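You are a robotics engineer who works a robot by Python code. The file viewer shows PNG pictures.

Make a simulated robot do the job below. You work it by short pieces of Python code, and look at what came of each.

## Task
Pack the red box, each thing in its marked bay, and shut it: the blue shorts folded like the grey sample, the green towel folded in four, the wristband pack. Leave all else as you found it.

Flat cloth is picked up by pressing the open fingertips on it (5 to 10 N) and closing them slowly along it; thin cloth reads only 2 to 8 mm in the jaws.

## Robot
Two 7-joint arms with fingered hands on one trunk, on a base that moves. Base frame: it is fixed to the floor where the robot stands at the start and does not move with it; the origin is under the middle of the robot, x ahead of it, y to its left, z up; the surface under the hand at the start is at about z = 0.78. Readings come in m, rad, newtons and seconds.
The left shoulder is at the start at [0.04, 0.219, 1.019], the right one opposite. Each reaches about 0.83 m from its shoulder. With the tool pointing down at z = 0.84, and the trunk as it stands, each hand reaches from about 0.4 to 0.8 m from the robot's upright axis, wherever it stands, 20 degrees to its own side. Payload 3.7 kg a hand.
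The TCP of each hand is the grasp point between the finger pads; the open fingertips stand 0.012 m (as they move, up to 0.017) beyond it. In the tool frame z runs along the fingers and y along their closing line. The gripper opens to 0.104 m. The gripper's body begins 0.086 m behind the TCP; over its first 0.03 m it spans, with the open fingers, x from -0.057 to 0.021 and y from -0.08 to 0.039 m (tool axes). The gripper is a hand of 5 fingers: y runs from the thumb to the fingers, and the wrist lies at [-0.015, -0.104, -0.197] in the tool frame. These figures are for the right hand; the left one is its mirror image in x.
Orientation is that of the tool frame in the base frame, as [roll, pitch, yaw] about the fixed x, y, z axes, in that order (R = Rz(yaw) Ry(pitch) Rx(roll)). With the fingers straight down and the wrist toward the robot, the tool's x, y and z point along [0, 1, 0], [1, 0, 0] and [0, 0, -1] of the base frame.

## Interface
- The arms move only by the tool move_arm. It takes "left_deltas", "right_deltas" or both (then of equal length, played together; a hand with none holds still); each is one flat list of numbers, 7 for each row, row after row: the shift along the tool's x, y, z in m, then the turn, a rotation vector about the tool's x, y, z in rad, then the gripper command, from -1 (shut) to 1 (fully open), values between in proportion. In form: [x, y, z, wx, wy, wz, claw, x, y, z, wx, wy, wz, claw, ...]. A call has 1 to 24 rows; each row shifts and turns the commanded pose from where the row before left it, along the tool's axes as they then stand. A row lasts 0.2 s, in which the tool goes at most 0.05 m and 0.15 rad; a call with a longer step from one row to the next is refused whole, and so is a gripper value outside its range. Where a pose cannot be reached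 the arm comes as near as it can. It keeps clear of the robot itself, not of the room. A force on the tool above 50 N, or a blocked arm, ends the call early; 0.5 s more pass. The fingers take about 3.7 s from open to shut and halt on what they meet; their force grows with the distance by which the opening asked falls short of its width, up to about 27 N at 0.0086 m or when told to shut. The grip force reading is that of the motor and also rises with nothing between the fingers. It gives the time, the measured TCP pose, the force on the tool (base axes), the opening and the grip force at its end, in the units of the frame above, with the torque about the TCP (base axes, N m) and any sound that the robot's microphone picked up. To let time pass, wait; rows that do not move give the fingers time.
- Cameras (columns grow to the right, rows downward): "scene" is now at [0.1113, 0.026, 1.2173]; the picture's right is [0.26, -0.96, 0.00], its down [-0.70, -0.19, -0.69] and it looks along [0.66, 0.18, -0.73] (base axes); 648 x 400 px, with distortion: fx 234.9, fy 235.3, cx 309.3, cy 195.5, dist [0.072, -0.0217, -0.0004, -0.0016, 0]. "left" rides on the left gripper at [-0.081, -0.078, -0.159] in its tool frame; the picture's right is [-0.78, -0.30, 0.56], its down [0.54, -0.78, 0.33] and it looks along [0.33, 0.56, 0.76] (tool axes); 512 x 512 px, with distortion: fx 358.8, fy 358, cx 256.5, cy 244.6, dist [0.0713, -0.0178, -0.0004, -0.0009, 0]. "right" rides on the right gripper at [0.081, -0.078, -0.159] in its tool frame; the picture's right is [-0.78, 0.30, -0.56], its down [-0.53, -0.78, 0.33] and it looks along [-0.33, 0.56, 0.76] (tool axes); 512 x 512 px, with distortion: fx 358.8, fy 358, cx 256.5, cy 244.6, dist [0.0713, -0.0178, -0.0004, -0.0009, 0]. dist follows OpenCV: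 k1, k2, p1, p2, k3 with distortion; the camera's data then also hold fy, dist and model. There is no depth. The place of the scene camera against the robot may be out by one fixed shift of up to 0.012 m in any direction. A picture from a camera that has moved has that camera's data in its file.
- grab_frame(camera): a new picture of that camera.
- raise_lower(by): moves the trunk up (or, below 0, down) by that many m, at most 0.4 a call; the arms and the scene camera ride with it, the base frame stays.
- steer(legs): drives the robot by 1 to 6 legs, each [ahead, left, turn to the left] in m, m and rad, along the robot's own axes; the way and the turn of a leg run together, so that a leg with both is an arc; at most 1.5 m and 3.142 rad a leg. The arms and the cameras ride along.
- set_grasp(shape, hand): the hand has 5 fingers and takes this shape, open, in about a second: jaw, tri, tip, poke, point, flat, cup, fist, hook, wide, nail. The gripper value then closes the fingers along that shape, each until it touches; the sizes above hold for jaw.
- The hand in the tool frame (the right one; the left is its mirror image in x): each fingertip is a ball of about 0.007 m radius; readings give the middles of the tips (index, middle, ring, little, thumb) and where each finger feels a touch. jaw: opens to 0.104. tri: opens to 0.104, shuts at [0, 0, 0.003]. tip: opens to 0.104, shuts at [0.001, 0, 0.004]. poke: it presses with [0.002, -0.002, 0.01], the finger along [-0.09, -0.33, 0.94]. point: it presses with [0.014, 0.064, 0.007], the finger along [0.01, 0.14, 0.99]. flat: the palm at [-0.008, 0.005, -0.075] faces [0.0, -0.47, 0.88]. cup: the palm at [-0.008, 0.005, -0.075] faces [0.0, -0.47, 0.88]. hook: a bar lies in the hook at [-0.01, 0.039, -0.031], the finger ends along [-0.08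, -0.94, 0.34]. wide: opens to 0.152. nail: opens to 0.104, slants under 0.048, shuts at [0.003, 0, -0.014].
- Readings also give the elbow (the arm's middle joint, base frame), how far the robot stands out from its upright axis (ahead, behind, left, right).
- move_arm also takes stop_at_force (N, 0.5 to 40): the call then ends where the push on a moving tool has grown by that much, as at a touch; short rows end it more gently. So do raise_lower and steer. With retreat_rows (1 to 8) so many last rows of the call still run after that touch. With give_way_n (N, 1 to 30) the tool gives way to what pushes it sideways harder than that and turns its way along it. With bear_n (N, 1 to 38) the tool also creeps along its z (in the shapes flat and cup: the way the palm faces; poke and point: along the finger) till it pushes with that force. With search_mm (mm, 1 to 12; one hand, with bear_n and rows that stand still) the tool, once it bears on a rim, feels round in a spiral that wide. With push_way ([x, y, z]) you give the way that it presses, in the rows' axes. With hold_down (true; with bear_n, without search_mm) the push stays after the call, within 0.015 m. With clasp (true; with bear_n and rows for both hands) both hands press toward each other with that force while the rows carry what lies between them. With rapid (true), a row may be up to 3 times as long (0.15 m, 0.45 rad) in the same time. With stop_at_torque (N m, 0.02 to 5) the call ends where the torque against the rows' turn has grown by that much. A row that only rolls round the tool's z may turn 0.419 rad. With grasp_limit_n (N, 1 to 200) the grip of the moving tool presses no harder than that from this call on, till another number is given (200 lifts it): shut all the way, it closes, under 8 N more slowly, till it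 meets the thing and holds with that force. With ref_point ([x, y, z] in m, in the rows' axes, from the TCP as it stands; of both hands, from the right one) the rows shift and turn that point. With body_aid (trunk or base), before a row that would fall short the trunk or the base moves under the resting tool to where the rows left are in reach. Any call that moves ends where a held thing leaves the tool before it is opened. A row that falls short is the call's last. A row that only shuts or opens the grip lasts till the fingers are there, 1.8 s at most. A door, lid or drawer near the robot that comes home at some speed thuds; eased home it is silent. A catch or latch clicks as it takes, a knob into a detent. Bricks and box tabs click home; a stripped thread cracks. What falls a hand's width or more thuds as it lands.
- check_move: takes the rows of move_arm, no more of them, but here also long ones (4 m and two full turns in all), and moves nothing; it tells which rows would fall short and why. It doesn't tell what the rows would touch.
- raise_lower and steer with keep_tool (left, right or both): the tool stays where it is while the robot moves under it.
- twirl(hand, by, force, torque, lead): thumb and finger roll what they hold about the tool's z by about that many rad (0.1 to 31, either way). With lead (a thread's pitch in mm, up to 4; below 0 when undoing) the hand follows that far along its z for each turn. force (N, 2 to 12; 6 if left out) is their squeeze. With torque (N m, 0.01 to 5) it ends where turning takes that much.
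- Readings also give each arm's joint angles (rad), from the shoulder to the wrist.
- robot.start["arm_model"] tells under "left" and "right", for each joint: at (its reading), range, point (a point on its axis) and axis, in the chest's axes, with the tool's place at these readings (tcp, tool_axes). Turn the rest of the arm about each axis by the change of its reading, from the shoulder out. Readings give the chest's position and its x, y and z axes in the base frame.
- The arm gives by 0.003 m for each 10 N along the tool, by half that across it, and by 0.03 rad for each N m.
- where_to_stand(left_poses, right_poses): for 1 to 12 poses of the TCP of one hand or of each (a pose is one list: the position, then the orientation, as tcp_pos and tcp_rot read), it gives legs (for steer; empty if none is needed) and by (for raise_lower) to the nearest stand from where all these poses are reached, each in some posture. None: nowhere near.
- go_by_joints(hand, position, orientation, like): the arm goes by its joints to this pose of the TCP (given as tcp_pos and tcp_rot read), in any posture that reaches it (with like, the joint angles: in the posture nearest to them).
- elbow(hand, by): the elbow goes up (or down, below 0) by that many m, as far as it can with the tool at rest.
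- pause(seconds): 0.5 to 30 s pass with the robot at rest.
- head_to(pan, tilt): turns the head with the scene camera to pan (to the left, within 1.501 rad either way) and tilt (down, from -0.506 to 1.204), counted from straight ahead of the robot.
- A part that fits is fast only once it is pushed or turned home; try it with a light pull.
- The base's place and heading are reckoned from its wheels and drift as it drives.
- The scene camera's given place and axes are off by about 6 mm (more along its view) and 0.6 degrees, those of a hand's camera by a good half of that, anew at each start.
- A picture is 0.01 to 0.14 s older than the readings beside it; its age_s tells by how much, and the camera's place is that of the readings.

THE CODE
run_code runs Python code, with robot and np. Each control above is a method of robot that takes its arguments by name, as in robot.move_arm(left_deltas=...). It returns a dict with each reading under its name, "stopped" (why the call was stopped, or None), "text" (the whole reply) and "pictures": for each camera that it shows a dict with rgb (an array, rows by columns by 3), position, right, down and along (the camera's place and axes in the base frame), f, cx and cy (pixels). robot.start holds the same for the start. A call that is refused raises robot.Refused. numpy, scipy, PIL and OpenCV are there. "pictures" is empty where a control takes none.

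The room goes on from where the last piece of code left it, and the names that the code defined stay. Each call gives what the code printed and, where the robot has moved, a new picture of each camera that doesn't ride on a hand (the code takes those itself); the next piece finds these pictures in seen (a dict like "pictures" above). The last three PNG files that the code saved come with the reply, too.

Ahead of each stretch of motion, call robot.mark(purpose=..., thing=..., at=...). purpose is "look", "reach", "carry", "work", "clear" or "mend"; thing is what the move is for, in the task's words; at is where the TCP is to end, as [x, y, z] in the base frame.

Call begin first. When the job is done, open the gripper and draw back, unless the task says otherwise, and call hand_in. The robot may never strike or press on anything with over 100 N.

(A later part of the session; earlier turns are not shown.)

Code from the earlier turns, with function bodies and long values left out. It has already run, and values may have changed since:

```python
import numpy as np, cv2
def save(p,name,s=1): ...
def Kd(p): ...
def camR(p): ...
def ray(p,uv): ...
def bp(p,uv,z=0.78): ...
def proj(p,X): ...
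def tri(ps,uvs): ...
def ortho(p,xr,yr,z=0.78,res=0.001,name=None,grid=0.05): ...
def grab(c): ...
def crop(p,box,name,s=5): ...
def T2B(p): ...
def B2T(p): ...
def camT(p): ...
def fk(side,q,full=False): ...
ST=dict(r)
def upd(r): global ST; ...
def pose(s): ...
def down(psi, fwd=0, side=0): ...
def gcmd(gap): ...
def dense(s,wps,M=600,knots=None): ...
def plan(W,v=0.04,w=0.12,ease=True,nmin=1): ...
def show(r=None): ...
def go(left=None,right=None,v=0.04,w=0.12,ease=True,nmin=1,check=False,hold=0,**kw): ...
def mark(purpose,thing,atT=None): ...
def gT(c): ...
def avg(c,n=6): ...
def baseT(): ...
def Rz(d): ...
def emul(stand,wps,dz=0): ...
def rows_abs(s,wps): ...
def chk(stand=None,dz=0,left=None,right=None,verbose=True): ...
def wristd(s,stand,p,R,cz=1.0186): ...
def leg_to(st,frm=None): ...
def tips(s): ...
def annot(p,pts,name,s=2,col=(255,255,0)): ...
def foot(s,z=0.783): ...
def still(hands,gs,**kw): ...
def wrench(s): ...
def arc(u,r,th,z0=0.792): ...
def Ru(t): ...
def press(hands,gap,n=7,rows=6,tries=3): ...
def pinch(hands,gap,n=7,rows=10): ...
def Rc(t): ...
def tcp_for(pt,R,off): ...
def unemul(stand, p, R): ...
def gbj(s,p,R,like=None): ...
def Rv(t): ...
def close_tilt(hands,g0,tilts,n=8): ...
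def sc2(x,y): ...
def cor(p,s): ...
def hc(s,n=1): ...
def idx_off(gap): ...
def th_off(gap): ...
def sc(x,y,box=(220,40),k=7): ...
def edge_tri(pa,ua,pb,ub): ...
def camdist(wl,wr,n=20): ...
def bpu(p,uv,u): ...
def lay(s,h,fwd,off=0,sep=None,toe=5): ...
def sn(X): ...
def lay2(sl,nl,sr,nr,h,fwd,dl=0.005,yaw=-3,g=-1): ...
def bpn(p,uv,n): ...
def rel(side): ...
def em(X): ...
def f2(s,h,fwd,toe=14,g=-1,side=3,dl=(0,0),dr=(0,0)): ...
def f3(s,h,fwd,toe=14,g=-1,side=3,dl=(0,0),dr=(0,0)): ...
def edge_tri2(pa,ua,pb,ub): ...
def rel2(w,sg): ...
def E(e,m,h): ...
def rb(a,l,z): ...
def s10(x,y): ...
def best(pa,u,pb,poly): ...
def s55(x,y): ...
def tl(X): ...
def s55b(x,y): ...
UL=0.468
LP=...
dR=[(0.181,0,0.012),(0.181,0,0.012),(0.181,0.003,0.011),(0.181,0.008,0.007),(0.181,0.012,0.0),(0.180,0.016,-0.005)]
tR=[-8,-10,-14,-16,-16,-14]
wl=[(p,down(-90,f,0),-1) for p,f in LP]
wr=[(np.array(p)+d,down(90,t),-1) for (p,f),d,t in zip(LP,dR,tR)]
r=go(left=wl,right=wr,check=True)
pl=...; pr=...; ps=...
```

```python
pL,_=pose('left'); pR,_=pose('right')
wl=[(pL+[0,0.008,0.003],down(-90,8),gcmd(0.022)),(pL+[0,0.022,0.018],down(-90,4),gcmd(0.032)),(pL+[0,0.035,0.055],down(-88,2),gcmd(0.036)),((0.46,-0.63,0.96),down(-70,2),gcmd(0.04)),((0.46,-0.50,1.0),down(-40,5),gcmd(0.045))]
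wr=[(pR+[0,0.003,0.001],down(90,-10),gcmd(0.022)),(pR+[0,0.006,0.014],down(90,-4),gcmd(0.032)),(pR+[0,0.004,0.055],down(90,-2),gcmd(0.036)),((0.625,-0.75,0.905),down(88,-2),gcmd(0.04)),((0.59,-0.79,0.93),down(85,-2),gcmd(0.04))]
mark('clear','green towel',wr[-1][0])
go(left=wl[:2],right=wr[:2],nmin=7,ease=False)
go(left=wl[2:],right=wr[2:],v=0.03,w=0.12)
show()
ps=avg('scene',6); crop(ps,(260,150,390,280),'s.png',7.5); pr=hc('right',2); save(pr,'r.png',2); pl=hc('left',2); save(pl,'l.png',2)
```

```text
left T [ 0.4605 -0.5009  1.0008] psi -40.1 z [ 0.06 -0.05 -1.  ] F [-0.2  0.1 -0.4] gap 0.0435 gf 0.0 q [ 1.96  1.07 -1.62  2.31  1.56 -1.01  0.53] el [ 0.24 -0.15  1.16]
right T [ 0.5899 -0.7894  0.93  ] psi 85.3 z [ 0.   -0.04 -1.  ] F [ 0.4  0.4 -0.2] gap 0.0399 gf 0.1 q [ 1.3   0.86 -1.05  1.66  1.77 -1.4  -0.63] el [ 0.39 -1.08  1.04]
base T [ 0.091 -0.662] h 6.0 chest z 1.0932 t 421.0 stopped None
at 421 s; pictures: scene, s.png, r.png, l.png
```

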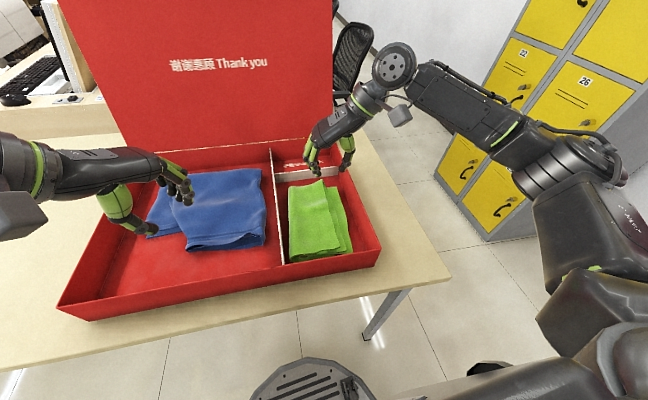

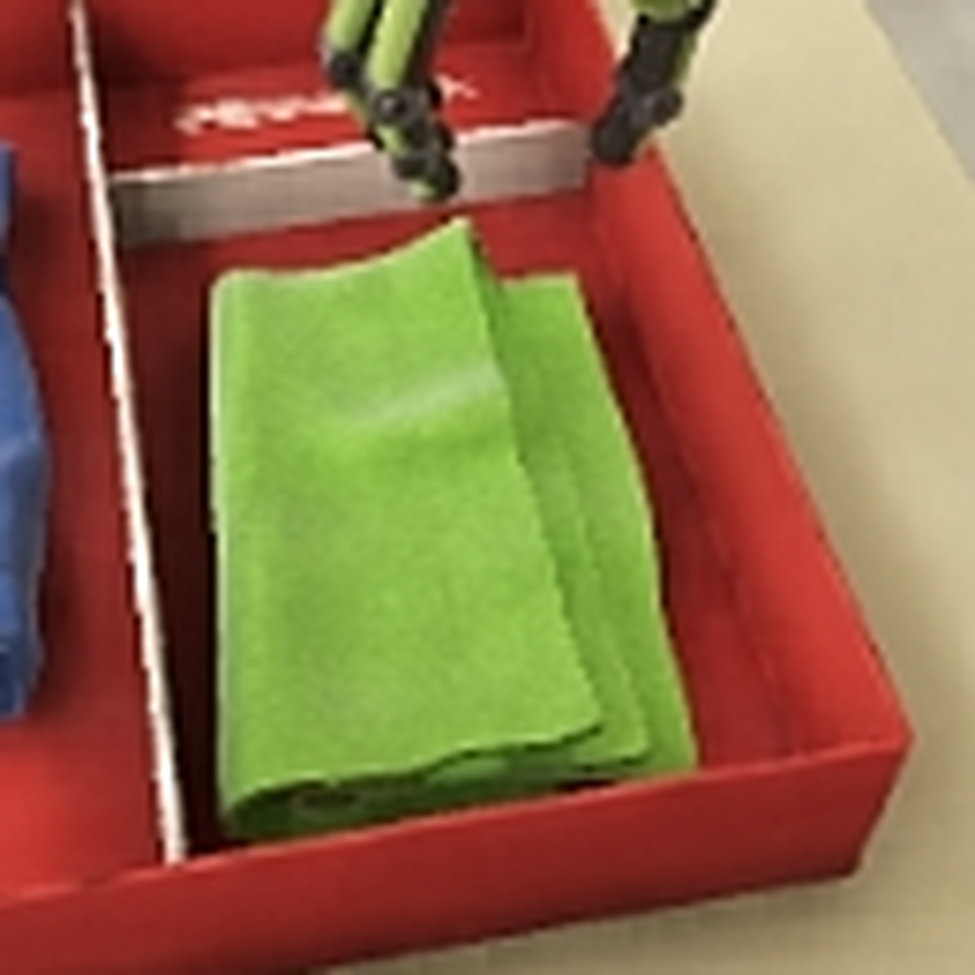

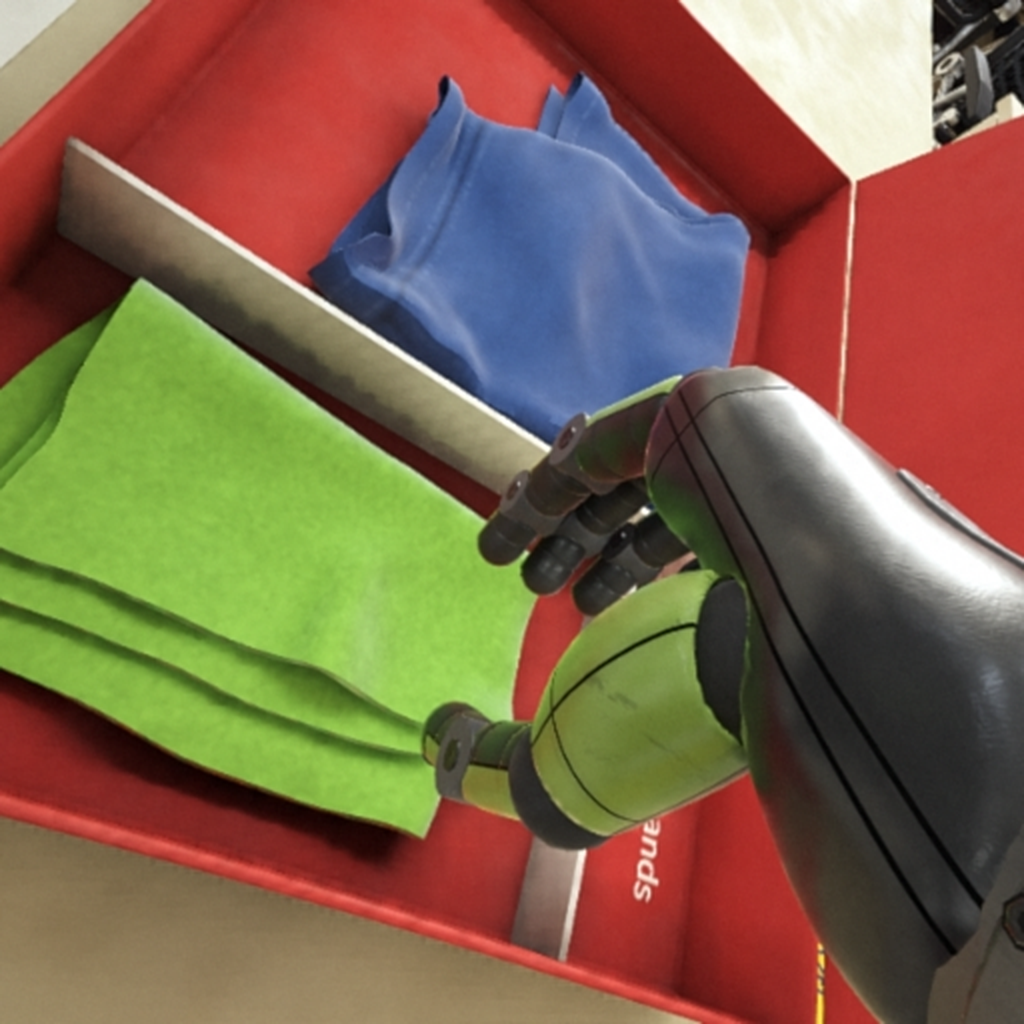

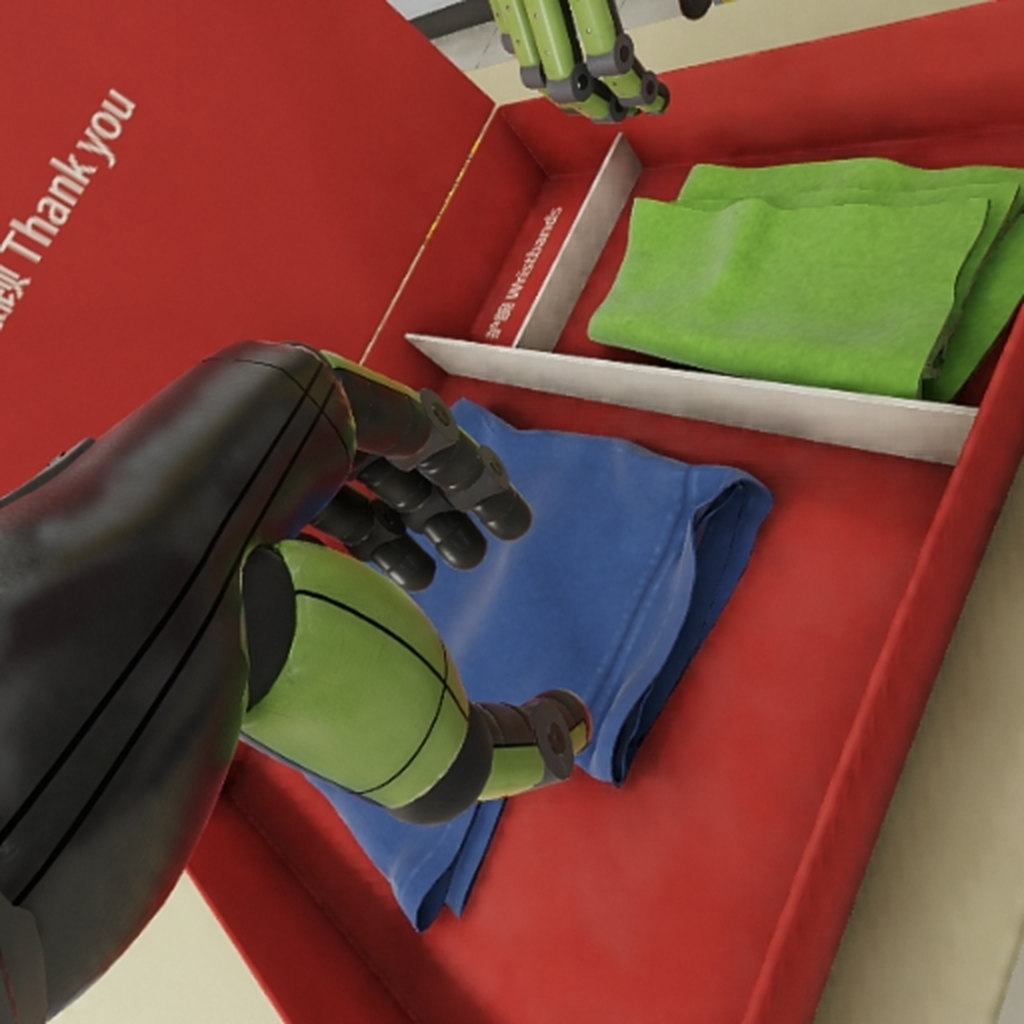

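```python
ps=avg('scene',8); pr=hc('right',4); pl=hc('left',4)
def s75(x,y): return np.array([260+x/7.5-0.5,150+y/7.5-0.5])
for nm,a,b in (('1 near',(603,727),(494,99)),('2 near',(648,752),(510,91)),('top far',(467,217),(317,99)),('3 far',(578,274),(347,82)),('spine far',(215,275),(295,165))):
    X,e=tri([ps,pl],[s75(*a),b]); print(nm,X.round(3),round(e[0],4))
print('R: 1',bp(pr,[(2,275),(100,315),(160,335),(208,359)],0.807).round(3).tolist())
print('R: 2',bp(pr,[(2,302),(100,339),(160,367),(208,377)],0.801).round(3).tolist())
print('R: 3',bp(pr,[(2,335),(100,383),(160,405),(213,418)],0.795).round(3).tolist())
print('R: spine',bp(pr,[(70,139),(150,195),(235,252)],0.80).round(3).tolist())
print('R: near edge 1',bp(pr,[(38,188),(25,217),(2,243)],0.807).round(3).tolist(),'4',bp(pr,[(50,158),(2,192)],0.787).round(3).tolist())
print('scene rim',bp(ps,[(381.3,248),(331.5,137),(56,305),(129,153)],0.856).round(3))
ortho(pr,(0.41,0.73),(-0.88,-0.63),z=0.80,res=0.0003,name='o.png',grid=0.02)
ortho(pl,(0.41,0.73),(-0.88,-0.63),z=0.805,res=0.0003,name='o2.png',grid=0.02)
```

```text
1 near [ 0.46  -0.793  0.797] 0.0003
2 near [ 0.451 -0.805  0.793] 0.0002
top far [ 0.673 -0.795  0.814] 0.0013
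3 far [ 0.65  -0.834  0.798] 0.001
spine far [ 0.669 -0.697  0.801] 0.0002
R: 1 [[0.472, -0.79, 0.807], [0.537, -0.791, 0.807], [0.585, -0.789, 0.807], [0.63, -0.792, 0.807]]
R: 2 [[0.48, -0.805, 0.801], [0.546, -0.806, 0.801], [0.596, -0.81, 0.801], [0.638, -0.804, 0.801]]
R: 3 [[0.49, -0.823, 0.795], [0.561, -0.832, 0.795], [0.609, -0.834, 0.795], [0.657, -0.831, 0.795]]
R: spine [[0.455, -0.669, 0.8], [0.53, -0.677, 0.8], [0.626, -0.686, 0.8]]
R: near edge 1 [[0.458, -0.724, 0.807], [0.463, -0.748, 0.807], [0.461, -0.771, 0.807]] 4 [[0.45, -0.686, 0.787], [0.439, -0.731, 0.787]]
scene rim [[ 0.411 -0.86   0.856]
 [ 0.803 -0.852  0.856]
 [ 0.412 -0.283  0.856]
 [ 0.82  -0.275  0.856]]
at 421 s; pictures: o.png, o2.png
```

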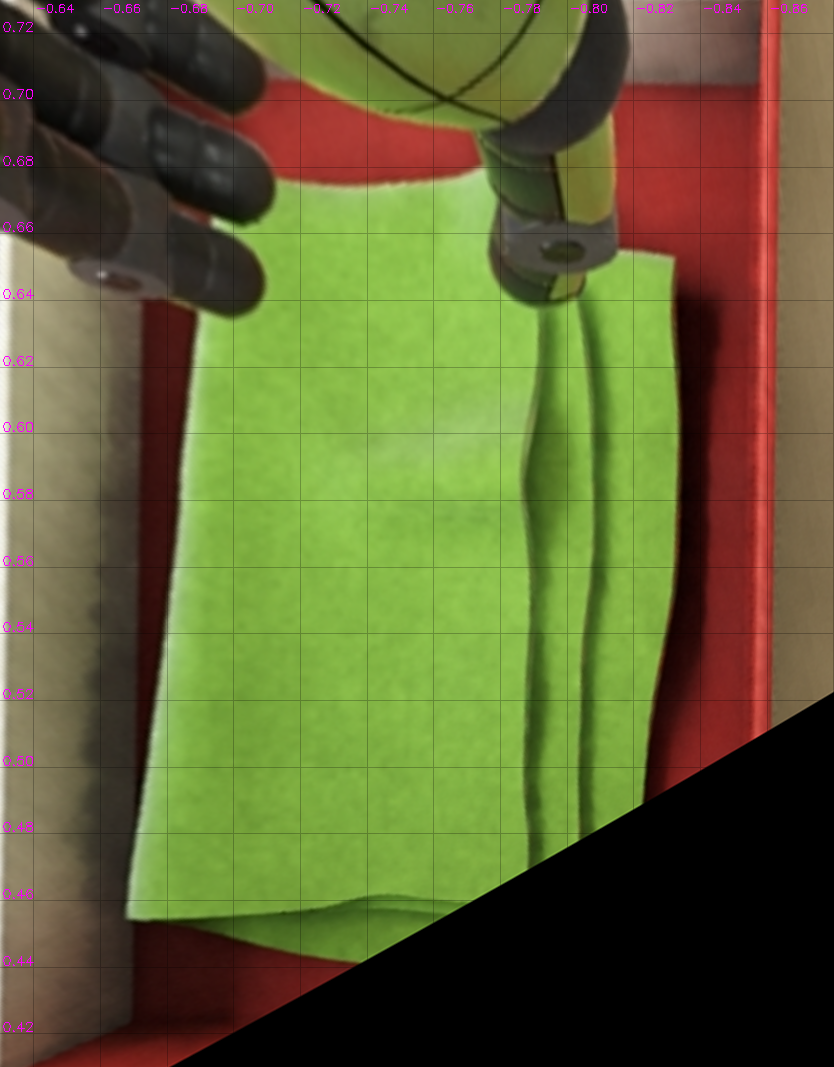

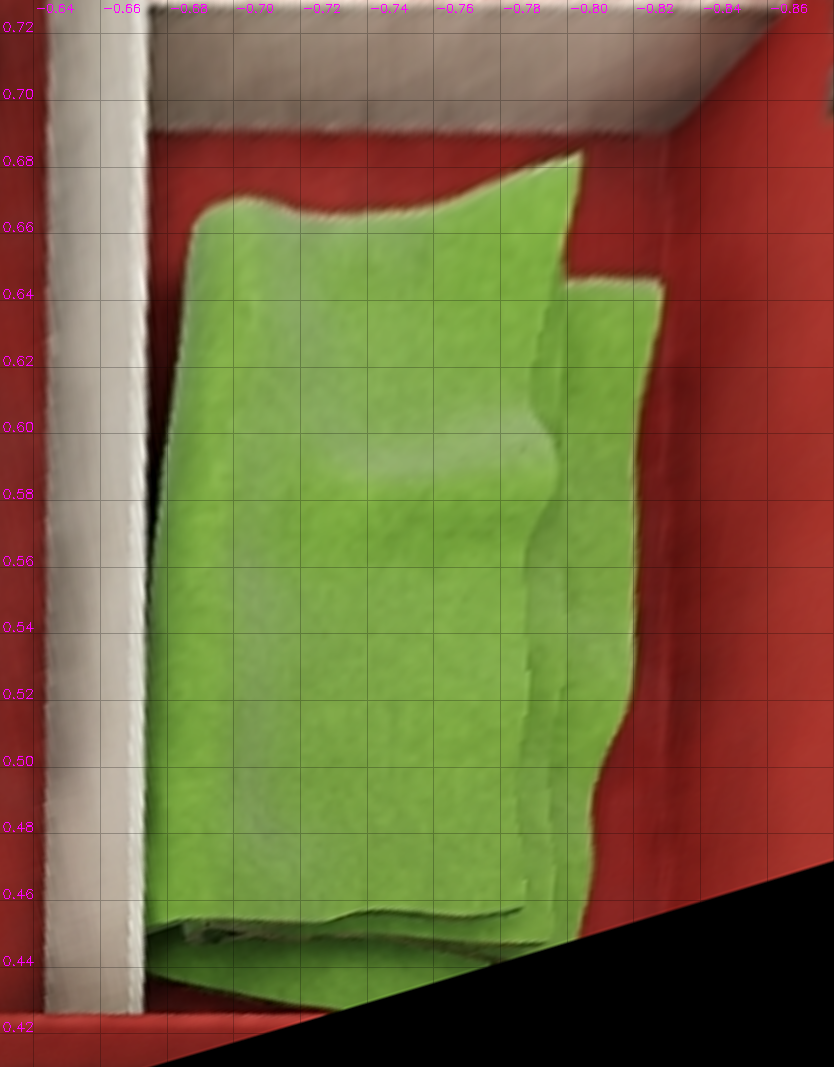

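```python
g34=gcmd(0.034)
RLe=down(-90,-1)
wl=[((0.50,-0.62,0.97),down(-65,2),g34),((0.565,-0.765,0.90),down(-88,0),g34),((0.574,-0.780,0.832),RLe,g34)]
wr=[((0.585,-0.87,0.97),down(75,0),gcmd(0.04)),((0.56,-0.98,1.0),down(55,3),gcmd(0.045)),((0.54,-1.03,1.0),down(40,5),gcmd(0.045))]
r=go(left=wl,right=wr,check=True)
if 'every row is in reach' in r['text']:
    mark('mend','green towel',wl[-1][0])
    go(left=wl,right=wr,v=0.035,w=0.12)
    show(); print(tips('left').round(3))
    ps=avg('scene',4); crop(ps,(260,150,390,280),'s.png',7.5); pl=hc('left',2); annot(pl,foot('left',0.803),'l.png',2); pr=hc('right',1); save(pr,'r.png',2)
```

```text
14 rows; every row is in reach
left fingertips at the last pose, as now bent (base frame): [[0.734, -0.663, 0.827], [0.75, -0.659, 0.827], [0.767, -0.657, 0.832], [0.781, -0.656, 0.844], [0.727, -0.604, 0.83]]
right fingertips at the last pose, as now bent (base frame): [[0.765, -0.861, 0.998], [0.778, -0.872, 0.998], [0.791, -0.882, 1.002], [0.803, -0.89, 1.014], [0.736, -0.908, 0.995]]
left T [ 0.5758 -0.7792  0.8325] psi -89.6 z [-0.    0.02 -1.  ] F [-0.4  0.2 -0.3] gap 0.0355 gf 0.0 q [ 1.47 -0.02 -1.62  1.13  1.86 -0.95 -0.65] el [ 0.43 -0.43  1.06]
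right T [ 0.5394 -1.0312  0.9994] psi 39.8 z [ 0.06  0.06 -1.  ] F [ 0.1  0.4 -0.2] gap 0.0443 gf 0.0 q [ 1.17  1.65 -0.88  1.85  1.96 -1.16 -0.39] el [ 0.18 -1.19  1.11]
base T [ 0.091 -0.662] h 6.0 chest z 1.0927 t 425.2 stopped None
[[ 0.57  -0.803  0.828]
 [ 0.587 -0.804  0.828]
 [ 0.603 -0.804  0.832]
 [ 0.618 -0.806  0.844]
 [ 0.575 -0.754  0.83 ]]
at 425 s; pictures: scene, s.png, l.png, r.png
```

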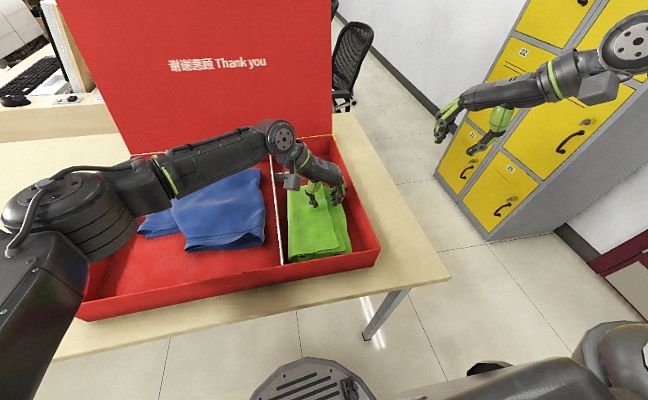

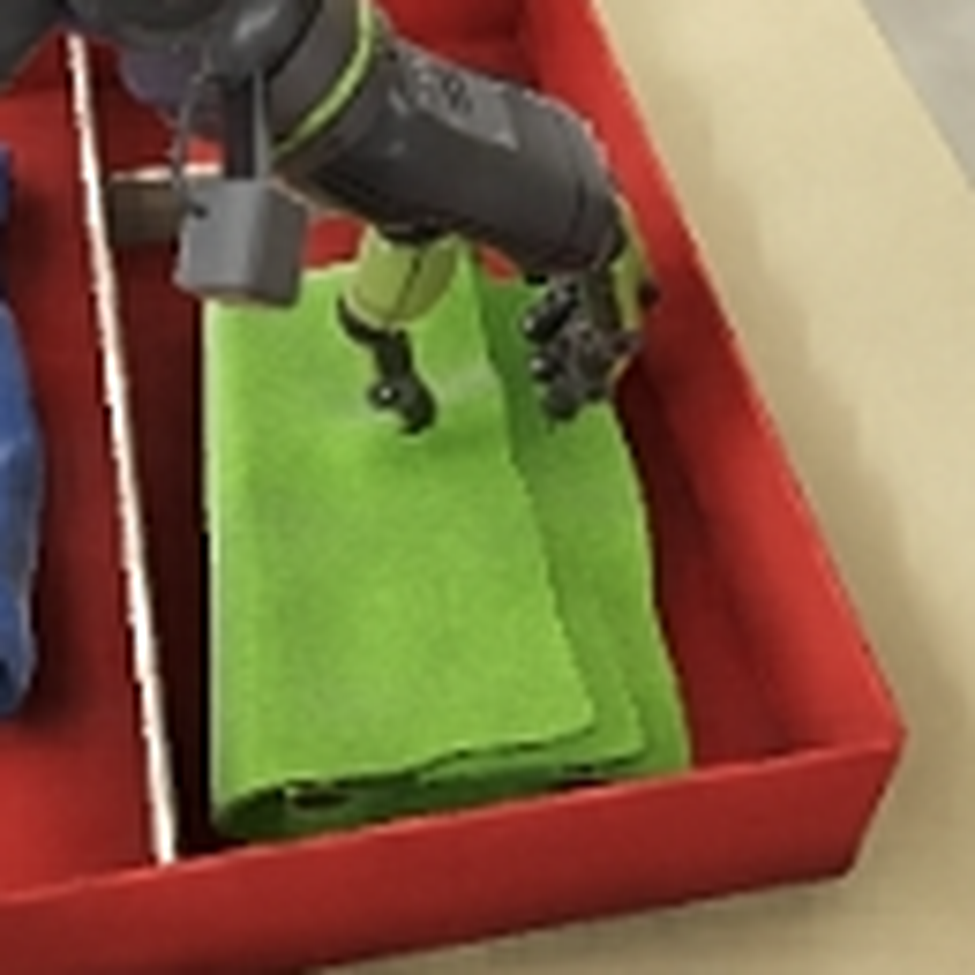

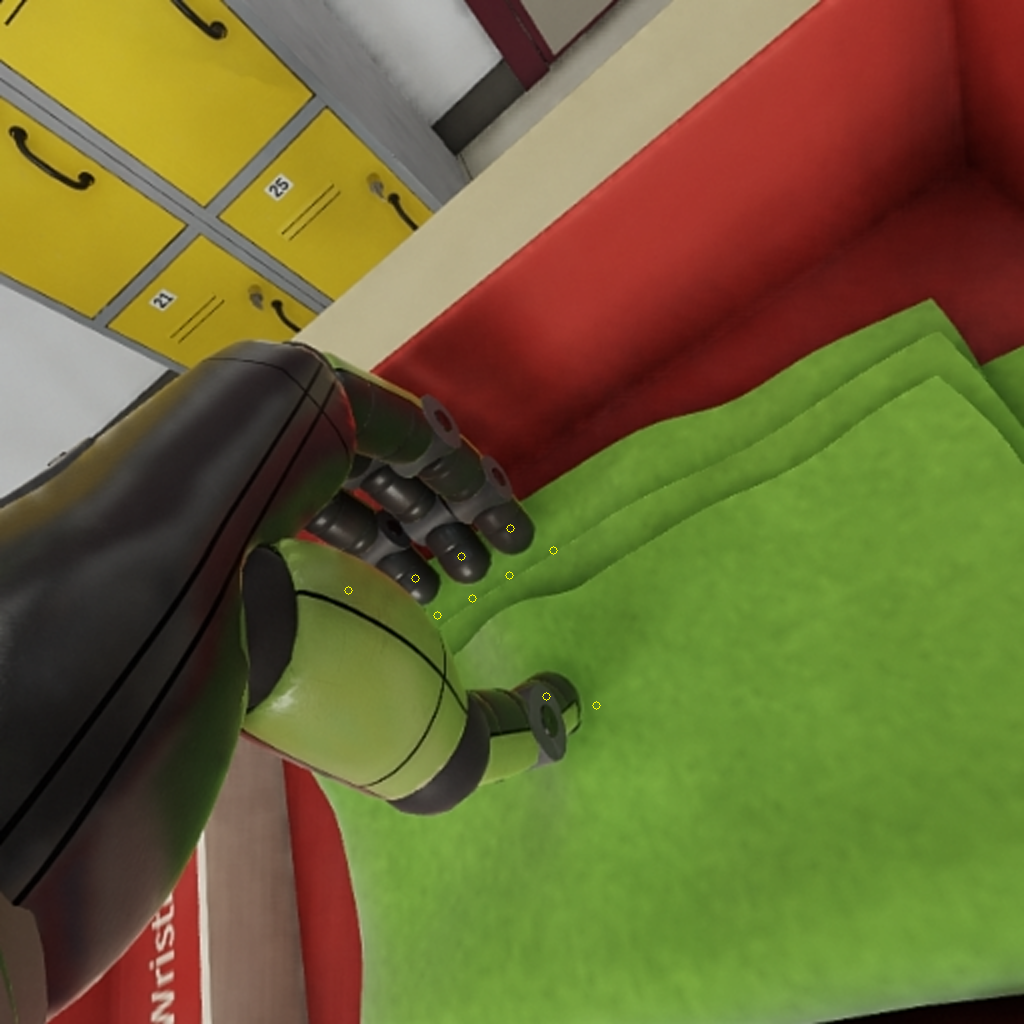

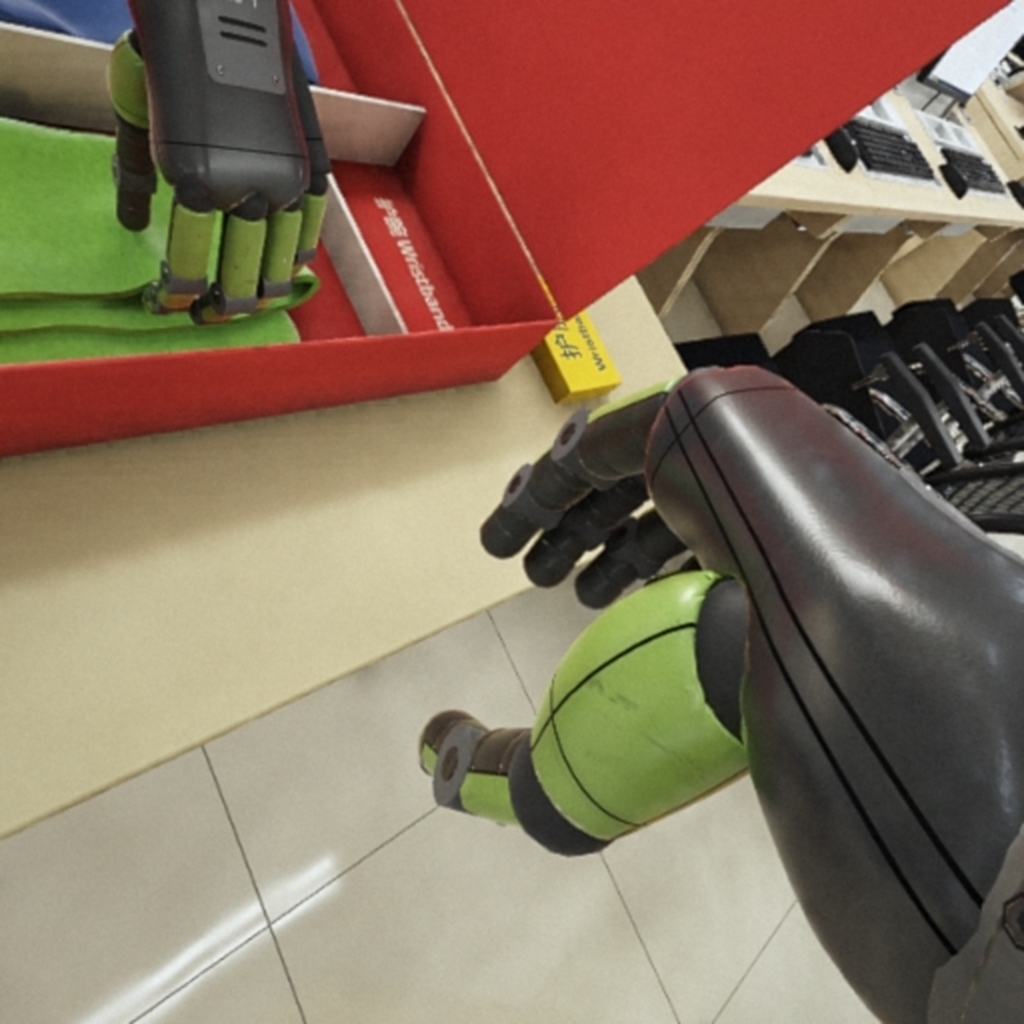

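```python
mark('mend','green towel',(0.574,-0.779,0.808))
go(left=[((0.575,-0.7785,0.813),down(-90,1),g34)],v=0.008)
show(); print(wrench('left'))
r=still(['left'],[g34]*5,bear_n=2); show(); print(wrench('left')); print(tips('left').round(3)); print([l for l in ST['text'].split('\n') if 'touch' in l])
ps=avg('scene',4); crop(ps,(280,160,370,250),'s.png',10); pl=hc('left',2); crop(pl,(170,200,370,400),'l.png',5)
```

```text
left T [ 0.5748 -0.7785  0.8136] psi -90.2 z [ 0.01 -0.02 -1.  ] F [-0.2  0.3  0.6] gap 0.0357 gf 0.1 q [ 1.42 -0.   -1.61  1.13  1.84 -0.91 -0.69] el [ 0.42 -0.43  1.04]
right T [ 0.5393 -1.0311  0.9993] psi 39.8 z [ 0.06  0.06 -1.  ] F [-0.   0.4 -0.2] gap 0.0443 gf 0.0 q [ 1.17  1.65 -0.88  1.85  1.96 -1.15 -0.39] el [ 0.18 -1.19  1.11]
base T [ 0.091 -0.662] h 6.0 chest z 1.0927 t 426.4 stopped None
(array([-0.25, -0.25, -0.61]), array([-0.038,  0.033, -0.04 ]))
left T [ 0.575  -0.7791  0.8121] psi -90.2 z [ 0.01 -0.01 -1.  ] F [-0.2  0.6  1.6] gap 0.0359 gf 0.1 q [ 1.41 -0.   -1.61  1.13  1.84 -0.91 -0.69] el [ 0.42 -0.43  1.04]
right T [ 0.5393 -1.0311  0.9993] psi 39.8 z [ 0.06  0.06 -1.  ] F [-0.   0.3 -0.1] gap 0.0443 gf 0.0 q [ 1.17  1.65 -0.88  1.85  1.96 -1.16 -0.39] el [ 0.18 -1.19  1.11]
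base T [ 0.091 -0.662] h 6.0 chest z 1.0927 t 427.9 stopped None
(array([-0.17, -0.53, -1.61]), array([ 0.003,  0.032, -0.03 ]))
[[ 0.569 -0.803  0.808]
 [ 0.586 -0.804  0.809]
 [ 0.602 -0.804  0.812]
 [ 0.617 -0.806  0.824]
 [ 0.575 -0.754  0.809]]
[]
at 428 s; pictures: scene, s.png, l.png
```

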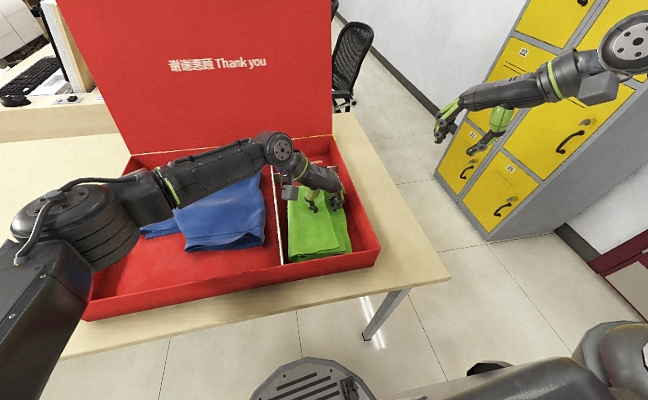

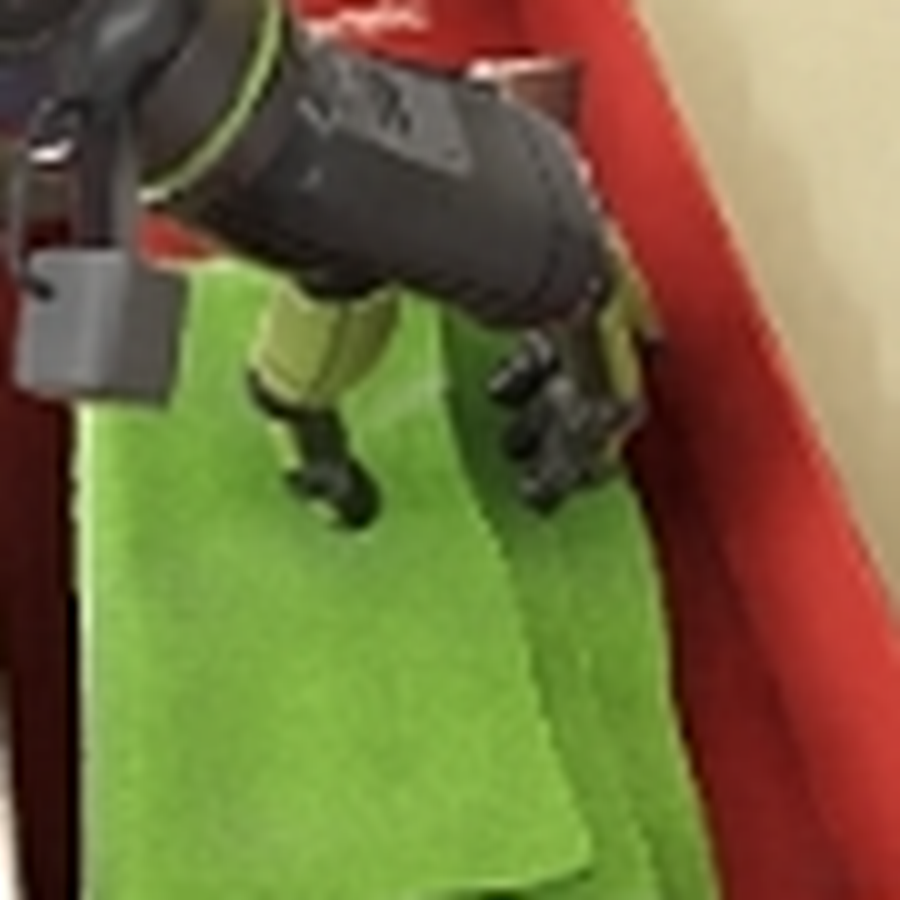

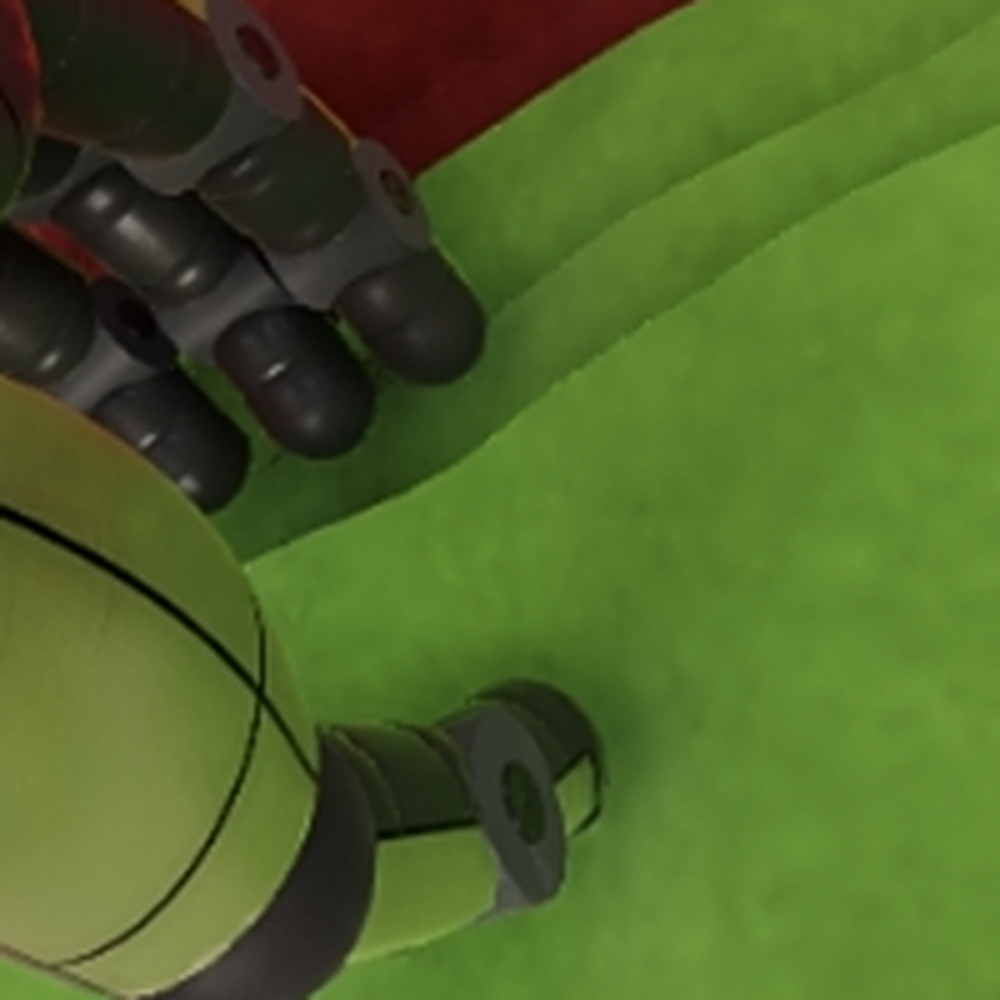

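```python
Pt=np.array([0.575,-0.754,0.8088])
w=[]
for gap,tl_ in ((0.034,3.5),(0.022,6),(0.012,9)):
    R_=down(-90,-tl_); w.append((tcp_for(Pt,R_,th_off(gap)),R_,gcmd(gap)))
mark('mend','green towel',w[-1][0])
r=go(left=w,nmin=8,ease=False)
show(); print(tips('left').round(3))
robot.grab_frame(camera='left')
ps=avg('scene',4); crop(ps,(280,160,370,250),'s.png',10); pl=hc('left',2); crop(pl,(170,200,370,400),'l.png',5)
```

```text
left T [ 0.5749 -0.7676  0.8098] psi -90.1 z [-0.    0.16 -0.99] F [-0.7 -1.   1.6] gap 0.0128 gf 11.2 q [ 1.47 -0.08 -1.67  1.06  1.81 -1.03 -0.62] el [ 0.43 -0.45  1.06]
right T [ 0.5392 -1.0312  0.9993] psi 39.8 z [ 0.06  0.06 -1.  ] F [0.2 0.3 0.1] gap 0.0443 gf 0.1 q [ 1.17  1.65 -0.88  1.85  1.95 -1.16 -0.39] el [ 0.18 -1.19  1.11]
base T [ 0.091 -0.662] h 6.0 chest z 1.0927 t 429.9 stopped None
[[ 0.569 -0.779  0.805]
 [ 0.587 -0.781  0.806]
 [ 0.601 -0.778  0.808]
 [ 0.617 -0.781  0.82 ]
 [ 0.573 -0.767  0.812]]
at 430 s; pictures: scene, s.png, l.png
```

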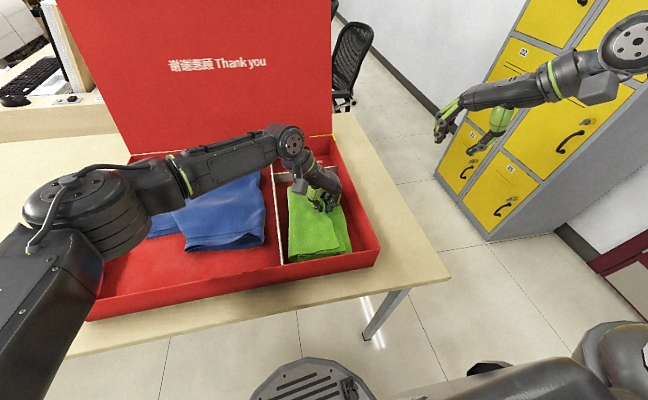

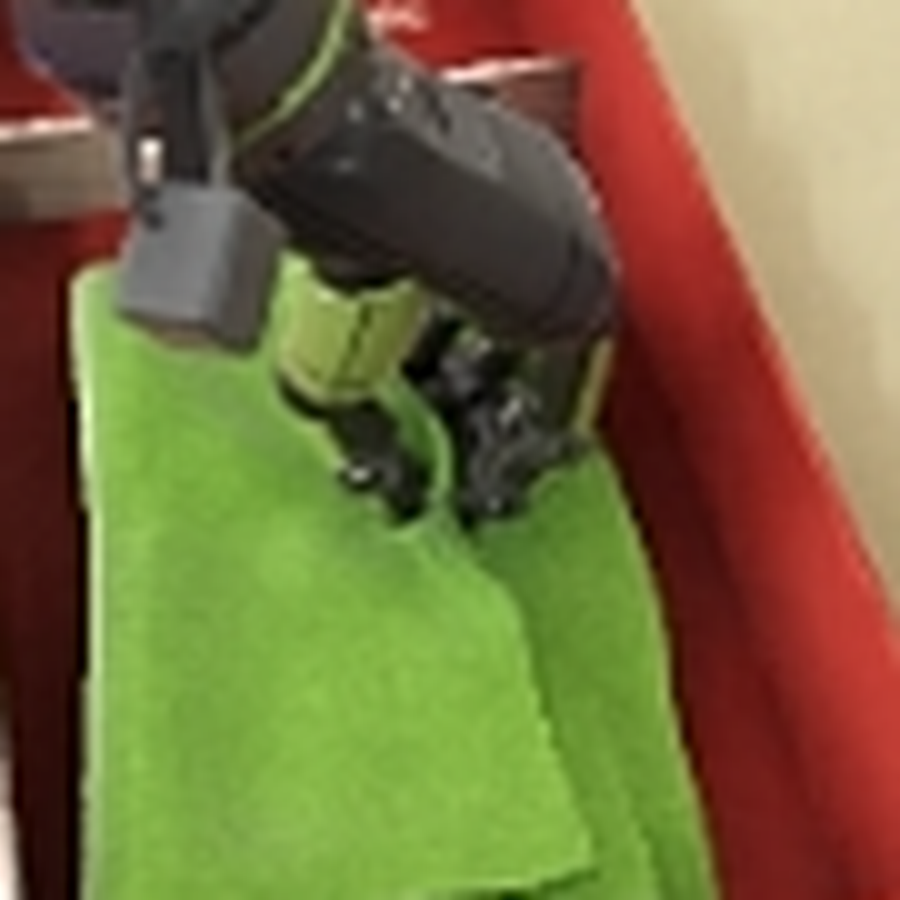

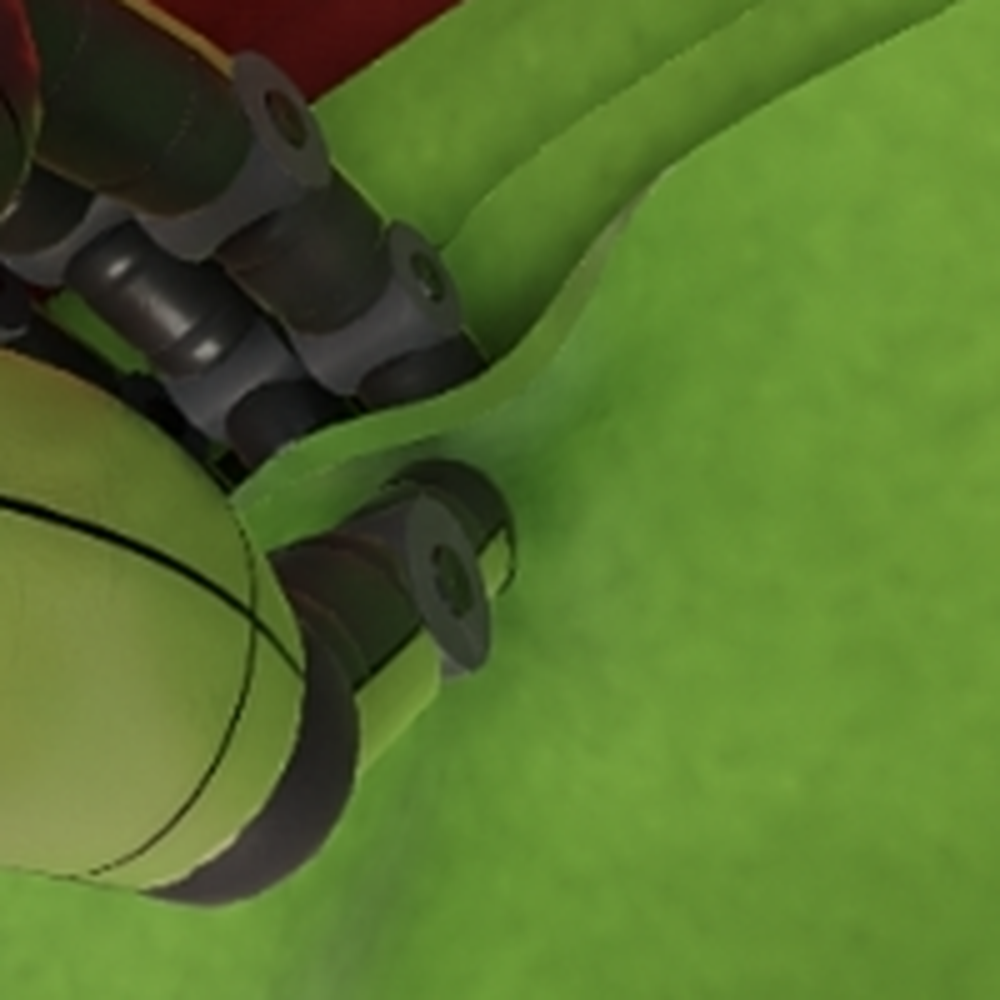

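```python
p,R=pose('left')
mark('mend','green towel',p+[-0.012,-0.035,0.012])
go(left=[(p+[0,-0.003,0.0],R,-1)],nmin=3,ease=False,hold=2)
print(ST['left_finger_gap'])
go(left=[(p+[-0.002,-0.008,0.012],down(-90,-7),-1),(p+[-0.013,-0.036,0.013],down(-90,-4),-1)],v=0.008)
show(); print(tips('left').round(3))
ps=avg('scene',4); crop(ps,(270,160,390,280),'s.png',8); pl=hc('left',2); save(pl,'l.png',2)
```

```text
0.0036
left T [ 0.5624 -0.8036  0.8228] psi -89.9 z [ 0.    0.07 -1.  ] F [ 0.1  0.3 -0.4] gap 0.0019 gf 27.2 q [ 1.46 -0.1  -1.63  1.09  1.79 -0.97 -0.58] el [ 0.43 -0.46  1.06]
right T [ 0.5393 -1.0311  0.9994] psi 39.8 z [ 0.06  0.06 -1.  ] F [-0.   0.4  0.1] gap 0.0443 gf 0.1 q [ 1.17  1.65 -0.88  1.85  1.95 -1.16 -0.39] el [ 0.18 -1.19  1.11]
base T [ 0.091 -0.662] h 6.0 chest z 1.0927 t 433.7 stopped None
[[ 0.555 -0.812  0.818]
 [ 0.575 -0.812  0.818]
 [ 0.591 -0.806  0.822]
 [ 0.604 -0.81   0.834]
 [ 0.56  -0.805  0.822]]
at 434 s; pictures: scene, s.png, l.png
```

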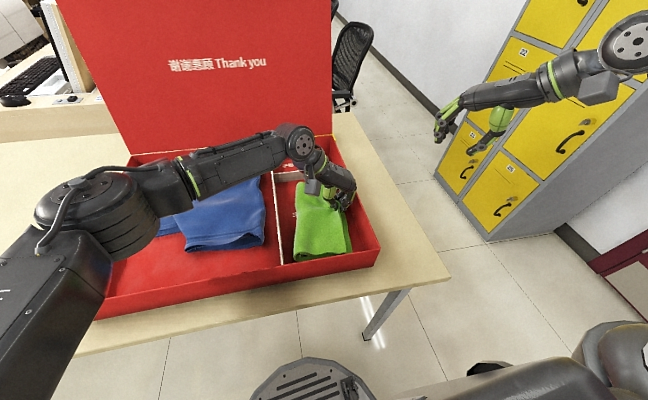

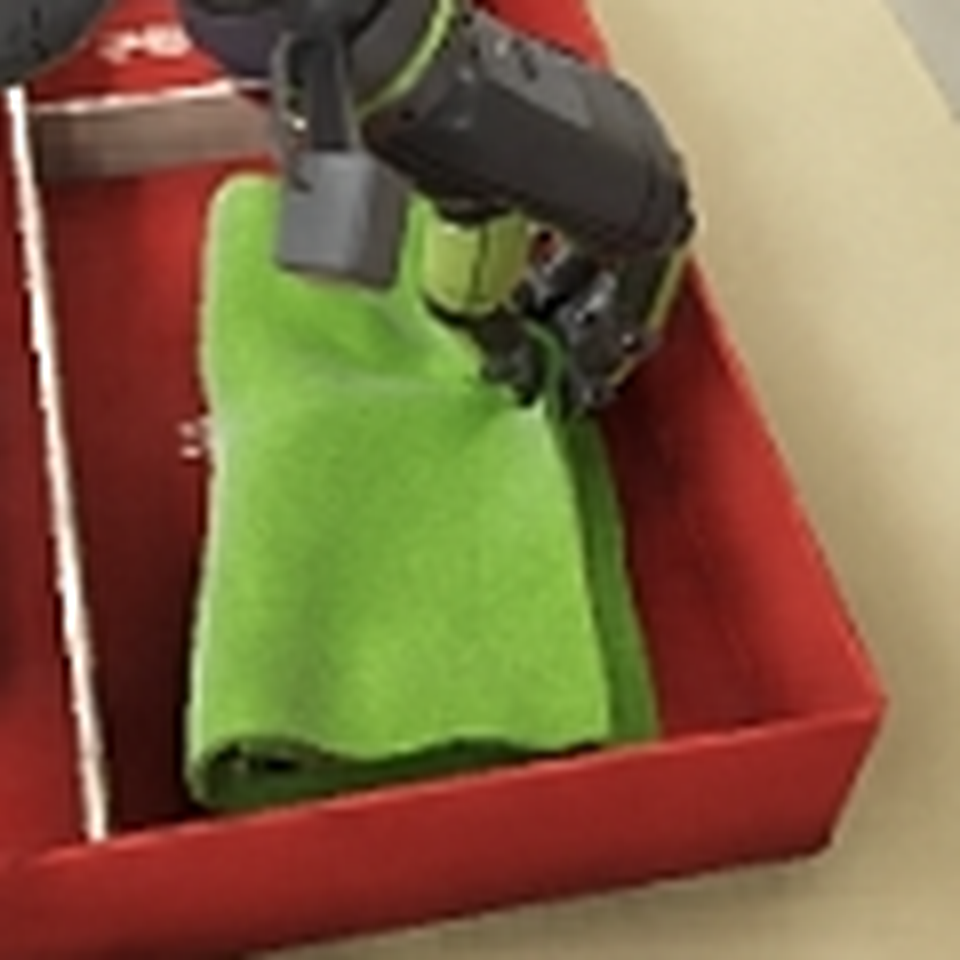

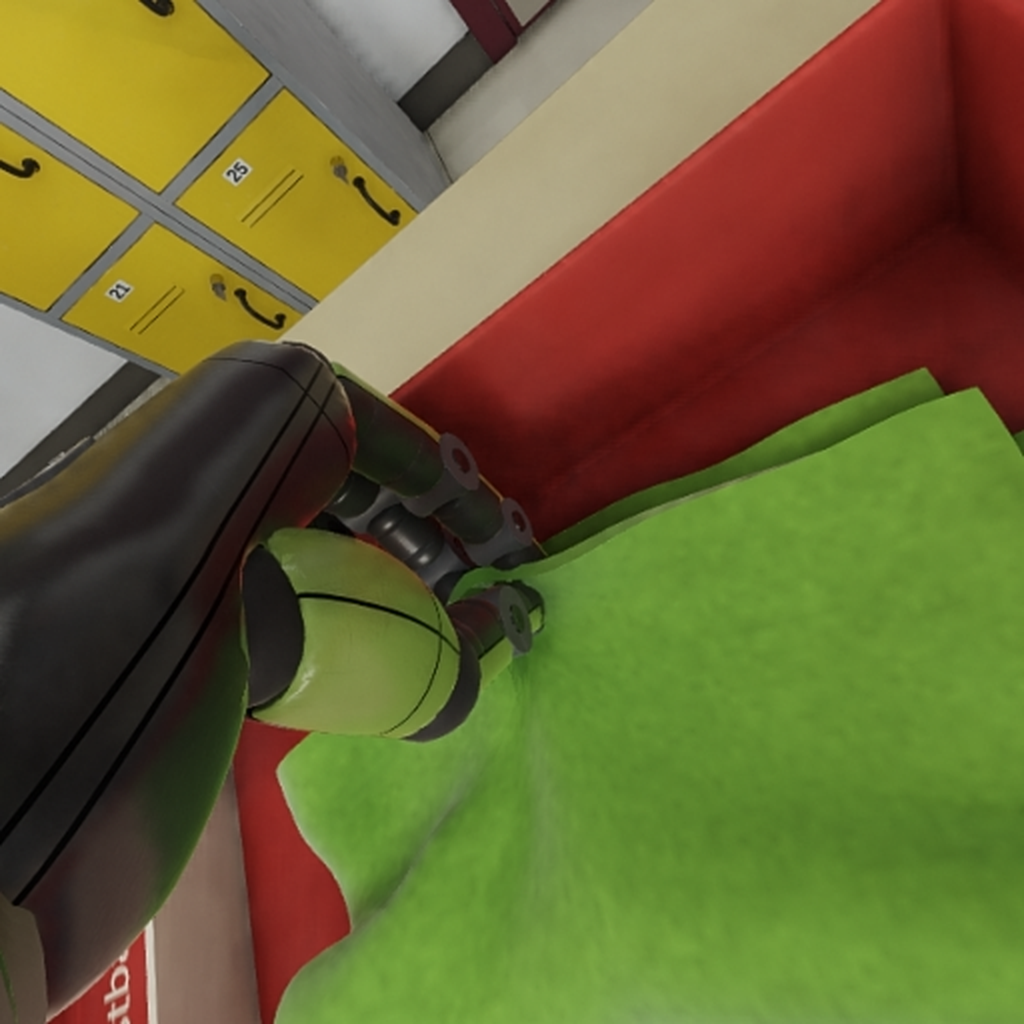

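```python
mark('mend','green towel',(0.557,-0.813,0.82))
go(left=[((0.557,-0.813,0.82),down(-90,0),-1)],v=0.006)
mark('clear','green towel',(0.53,-0.70,0.96))
go(left=[((0.557,-0.805,0.821),down(-90,2),gcmd(0.018))],nmin=4,ease=False)
go(left=[((0.557,-0.806,0.85),down(-90,4),gcmd(0.025)),((0.55,-0.77,0.91),down(-86,2),gcmd(0.035)),((0.53,-0.69,0.96),down(-78,0),gcmd(0.04))],v=0.025)
show()
ps=avg('scene',6); crop(ps,(260,150,390,280),'s.png',7.5); pl=hc('left',3); save(pl,'l.png',2); pr=hc('right',2); save(pr,'r.png',2)
```

```text
left T [ 0.5302 -0.6897  0.9608] psi -78.1 z [-0.01 -0.   -1.  ] F [-0.5  0.  -0.6] gap 0.0403 gf 0.1 q [ 1.7   0.36 -1.52  1.66  1.82 -1.01 -0.18] el [ 0.4  -0.32  1.13]
right T [ 0.5394 -1.0313  0.9992] psi 39.8 z [ 0.06  0.06 -1.  ] F [-0.1  0.1  0. ] gap 0.0443 gf 0.0 q [ 1.17  1.65 -0.88  1.85  1.96 -1.16 -0.39] el [ 0.18 -1.19  1.11]
base T [ 0.091 -0.662] h 6.0 chest z 1.0921 t 438.6 stopped None
at 440 s; pictures: scene, s.png, l.png, r.png
```

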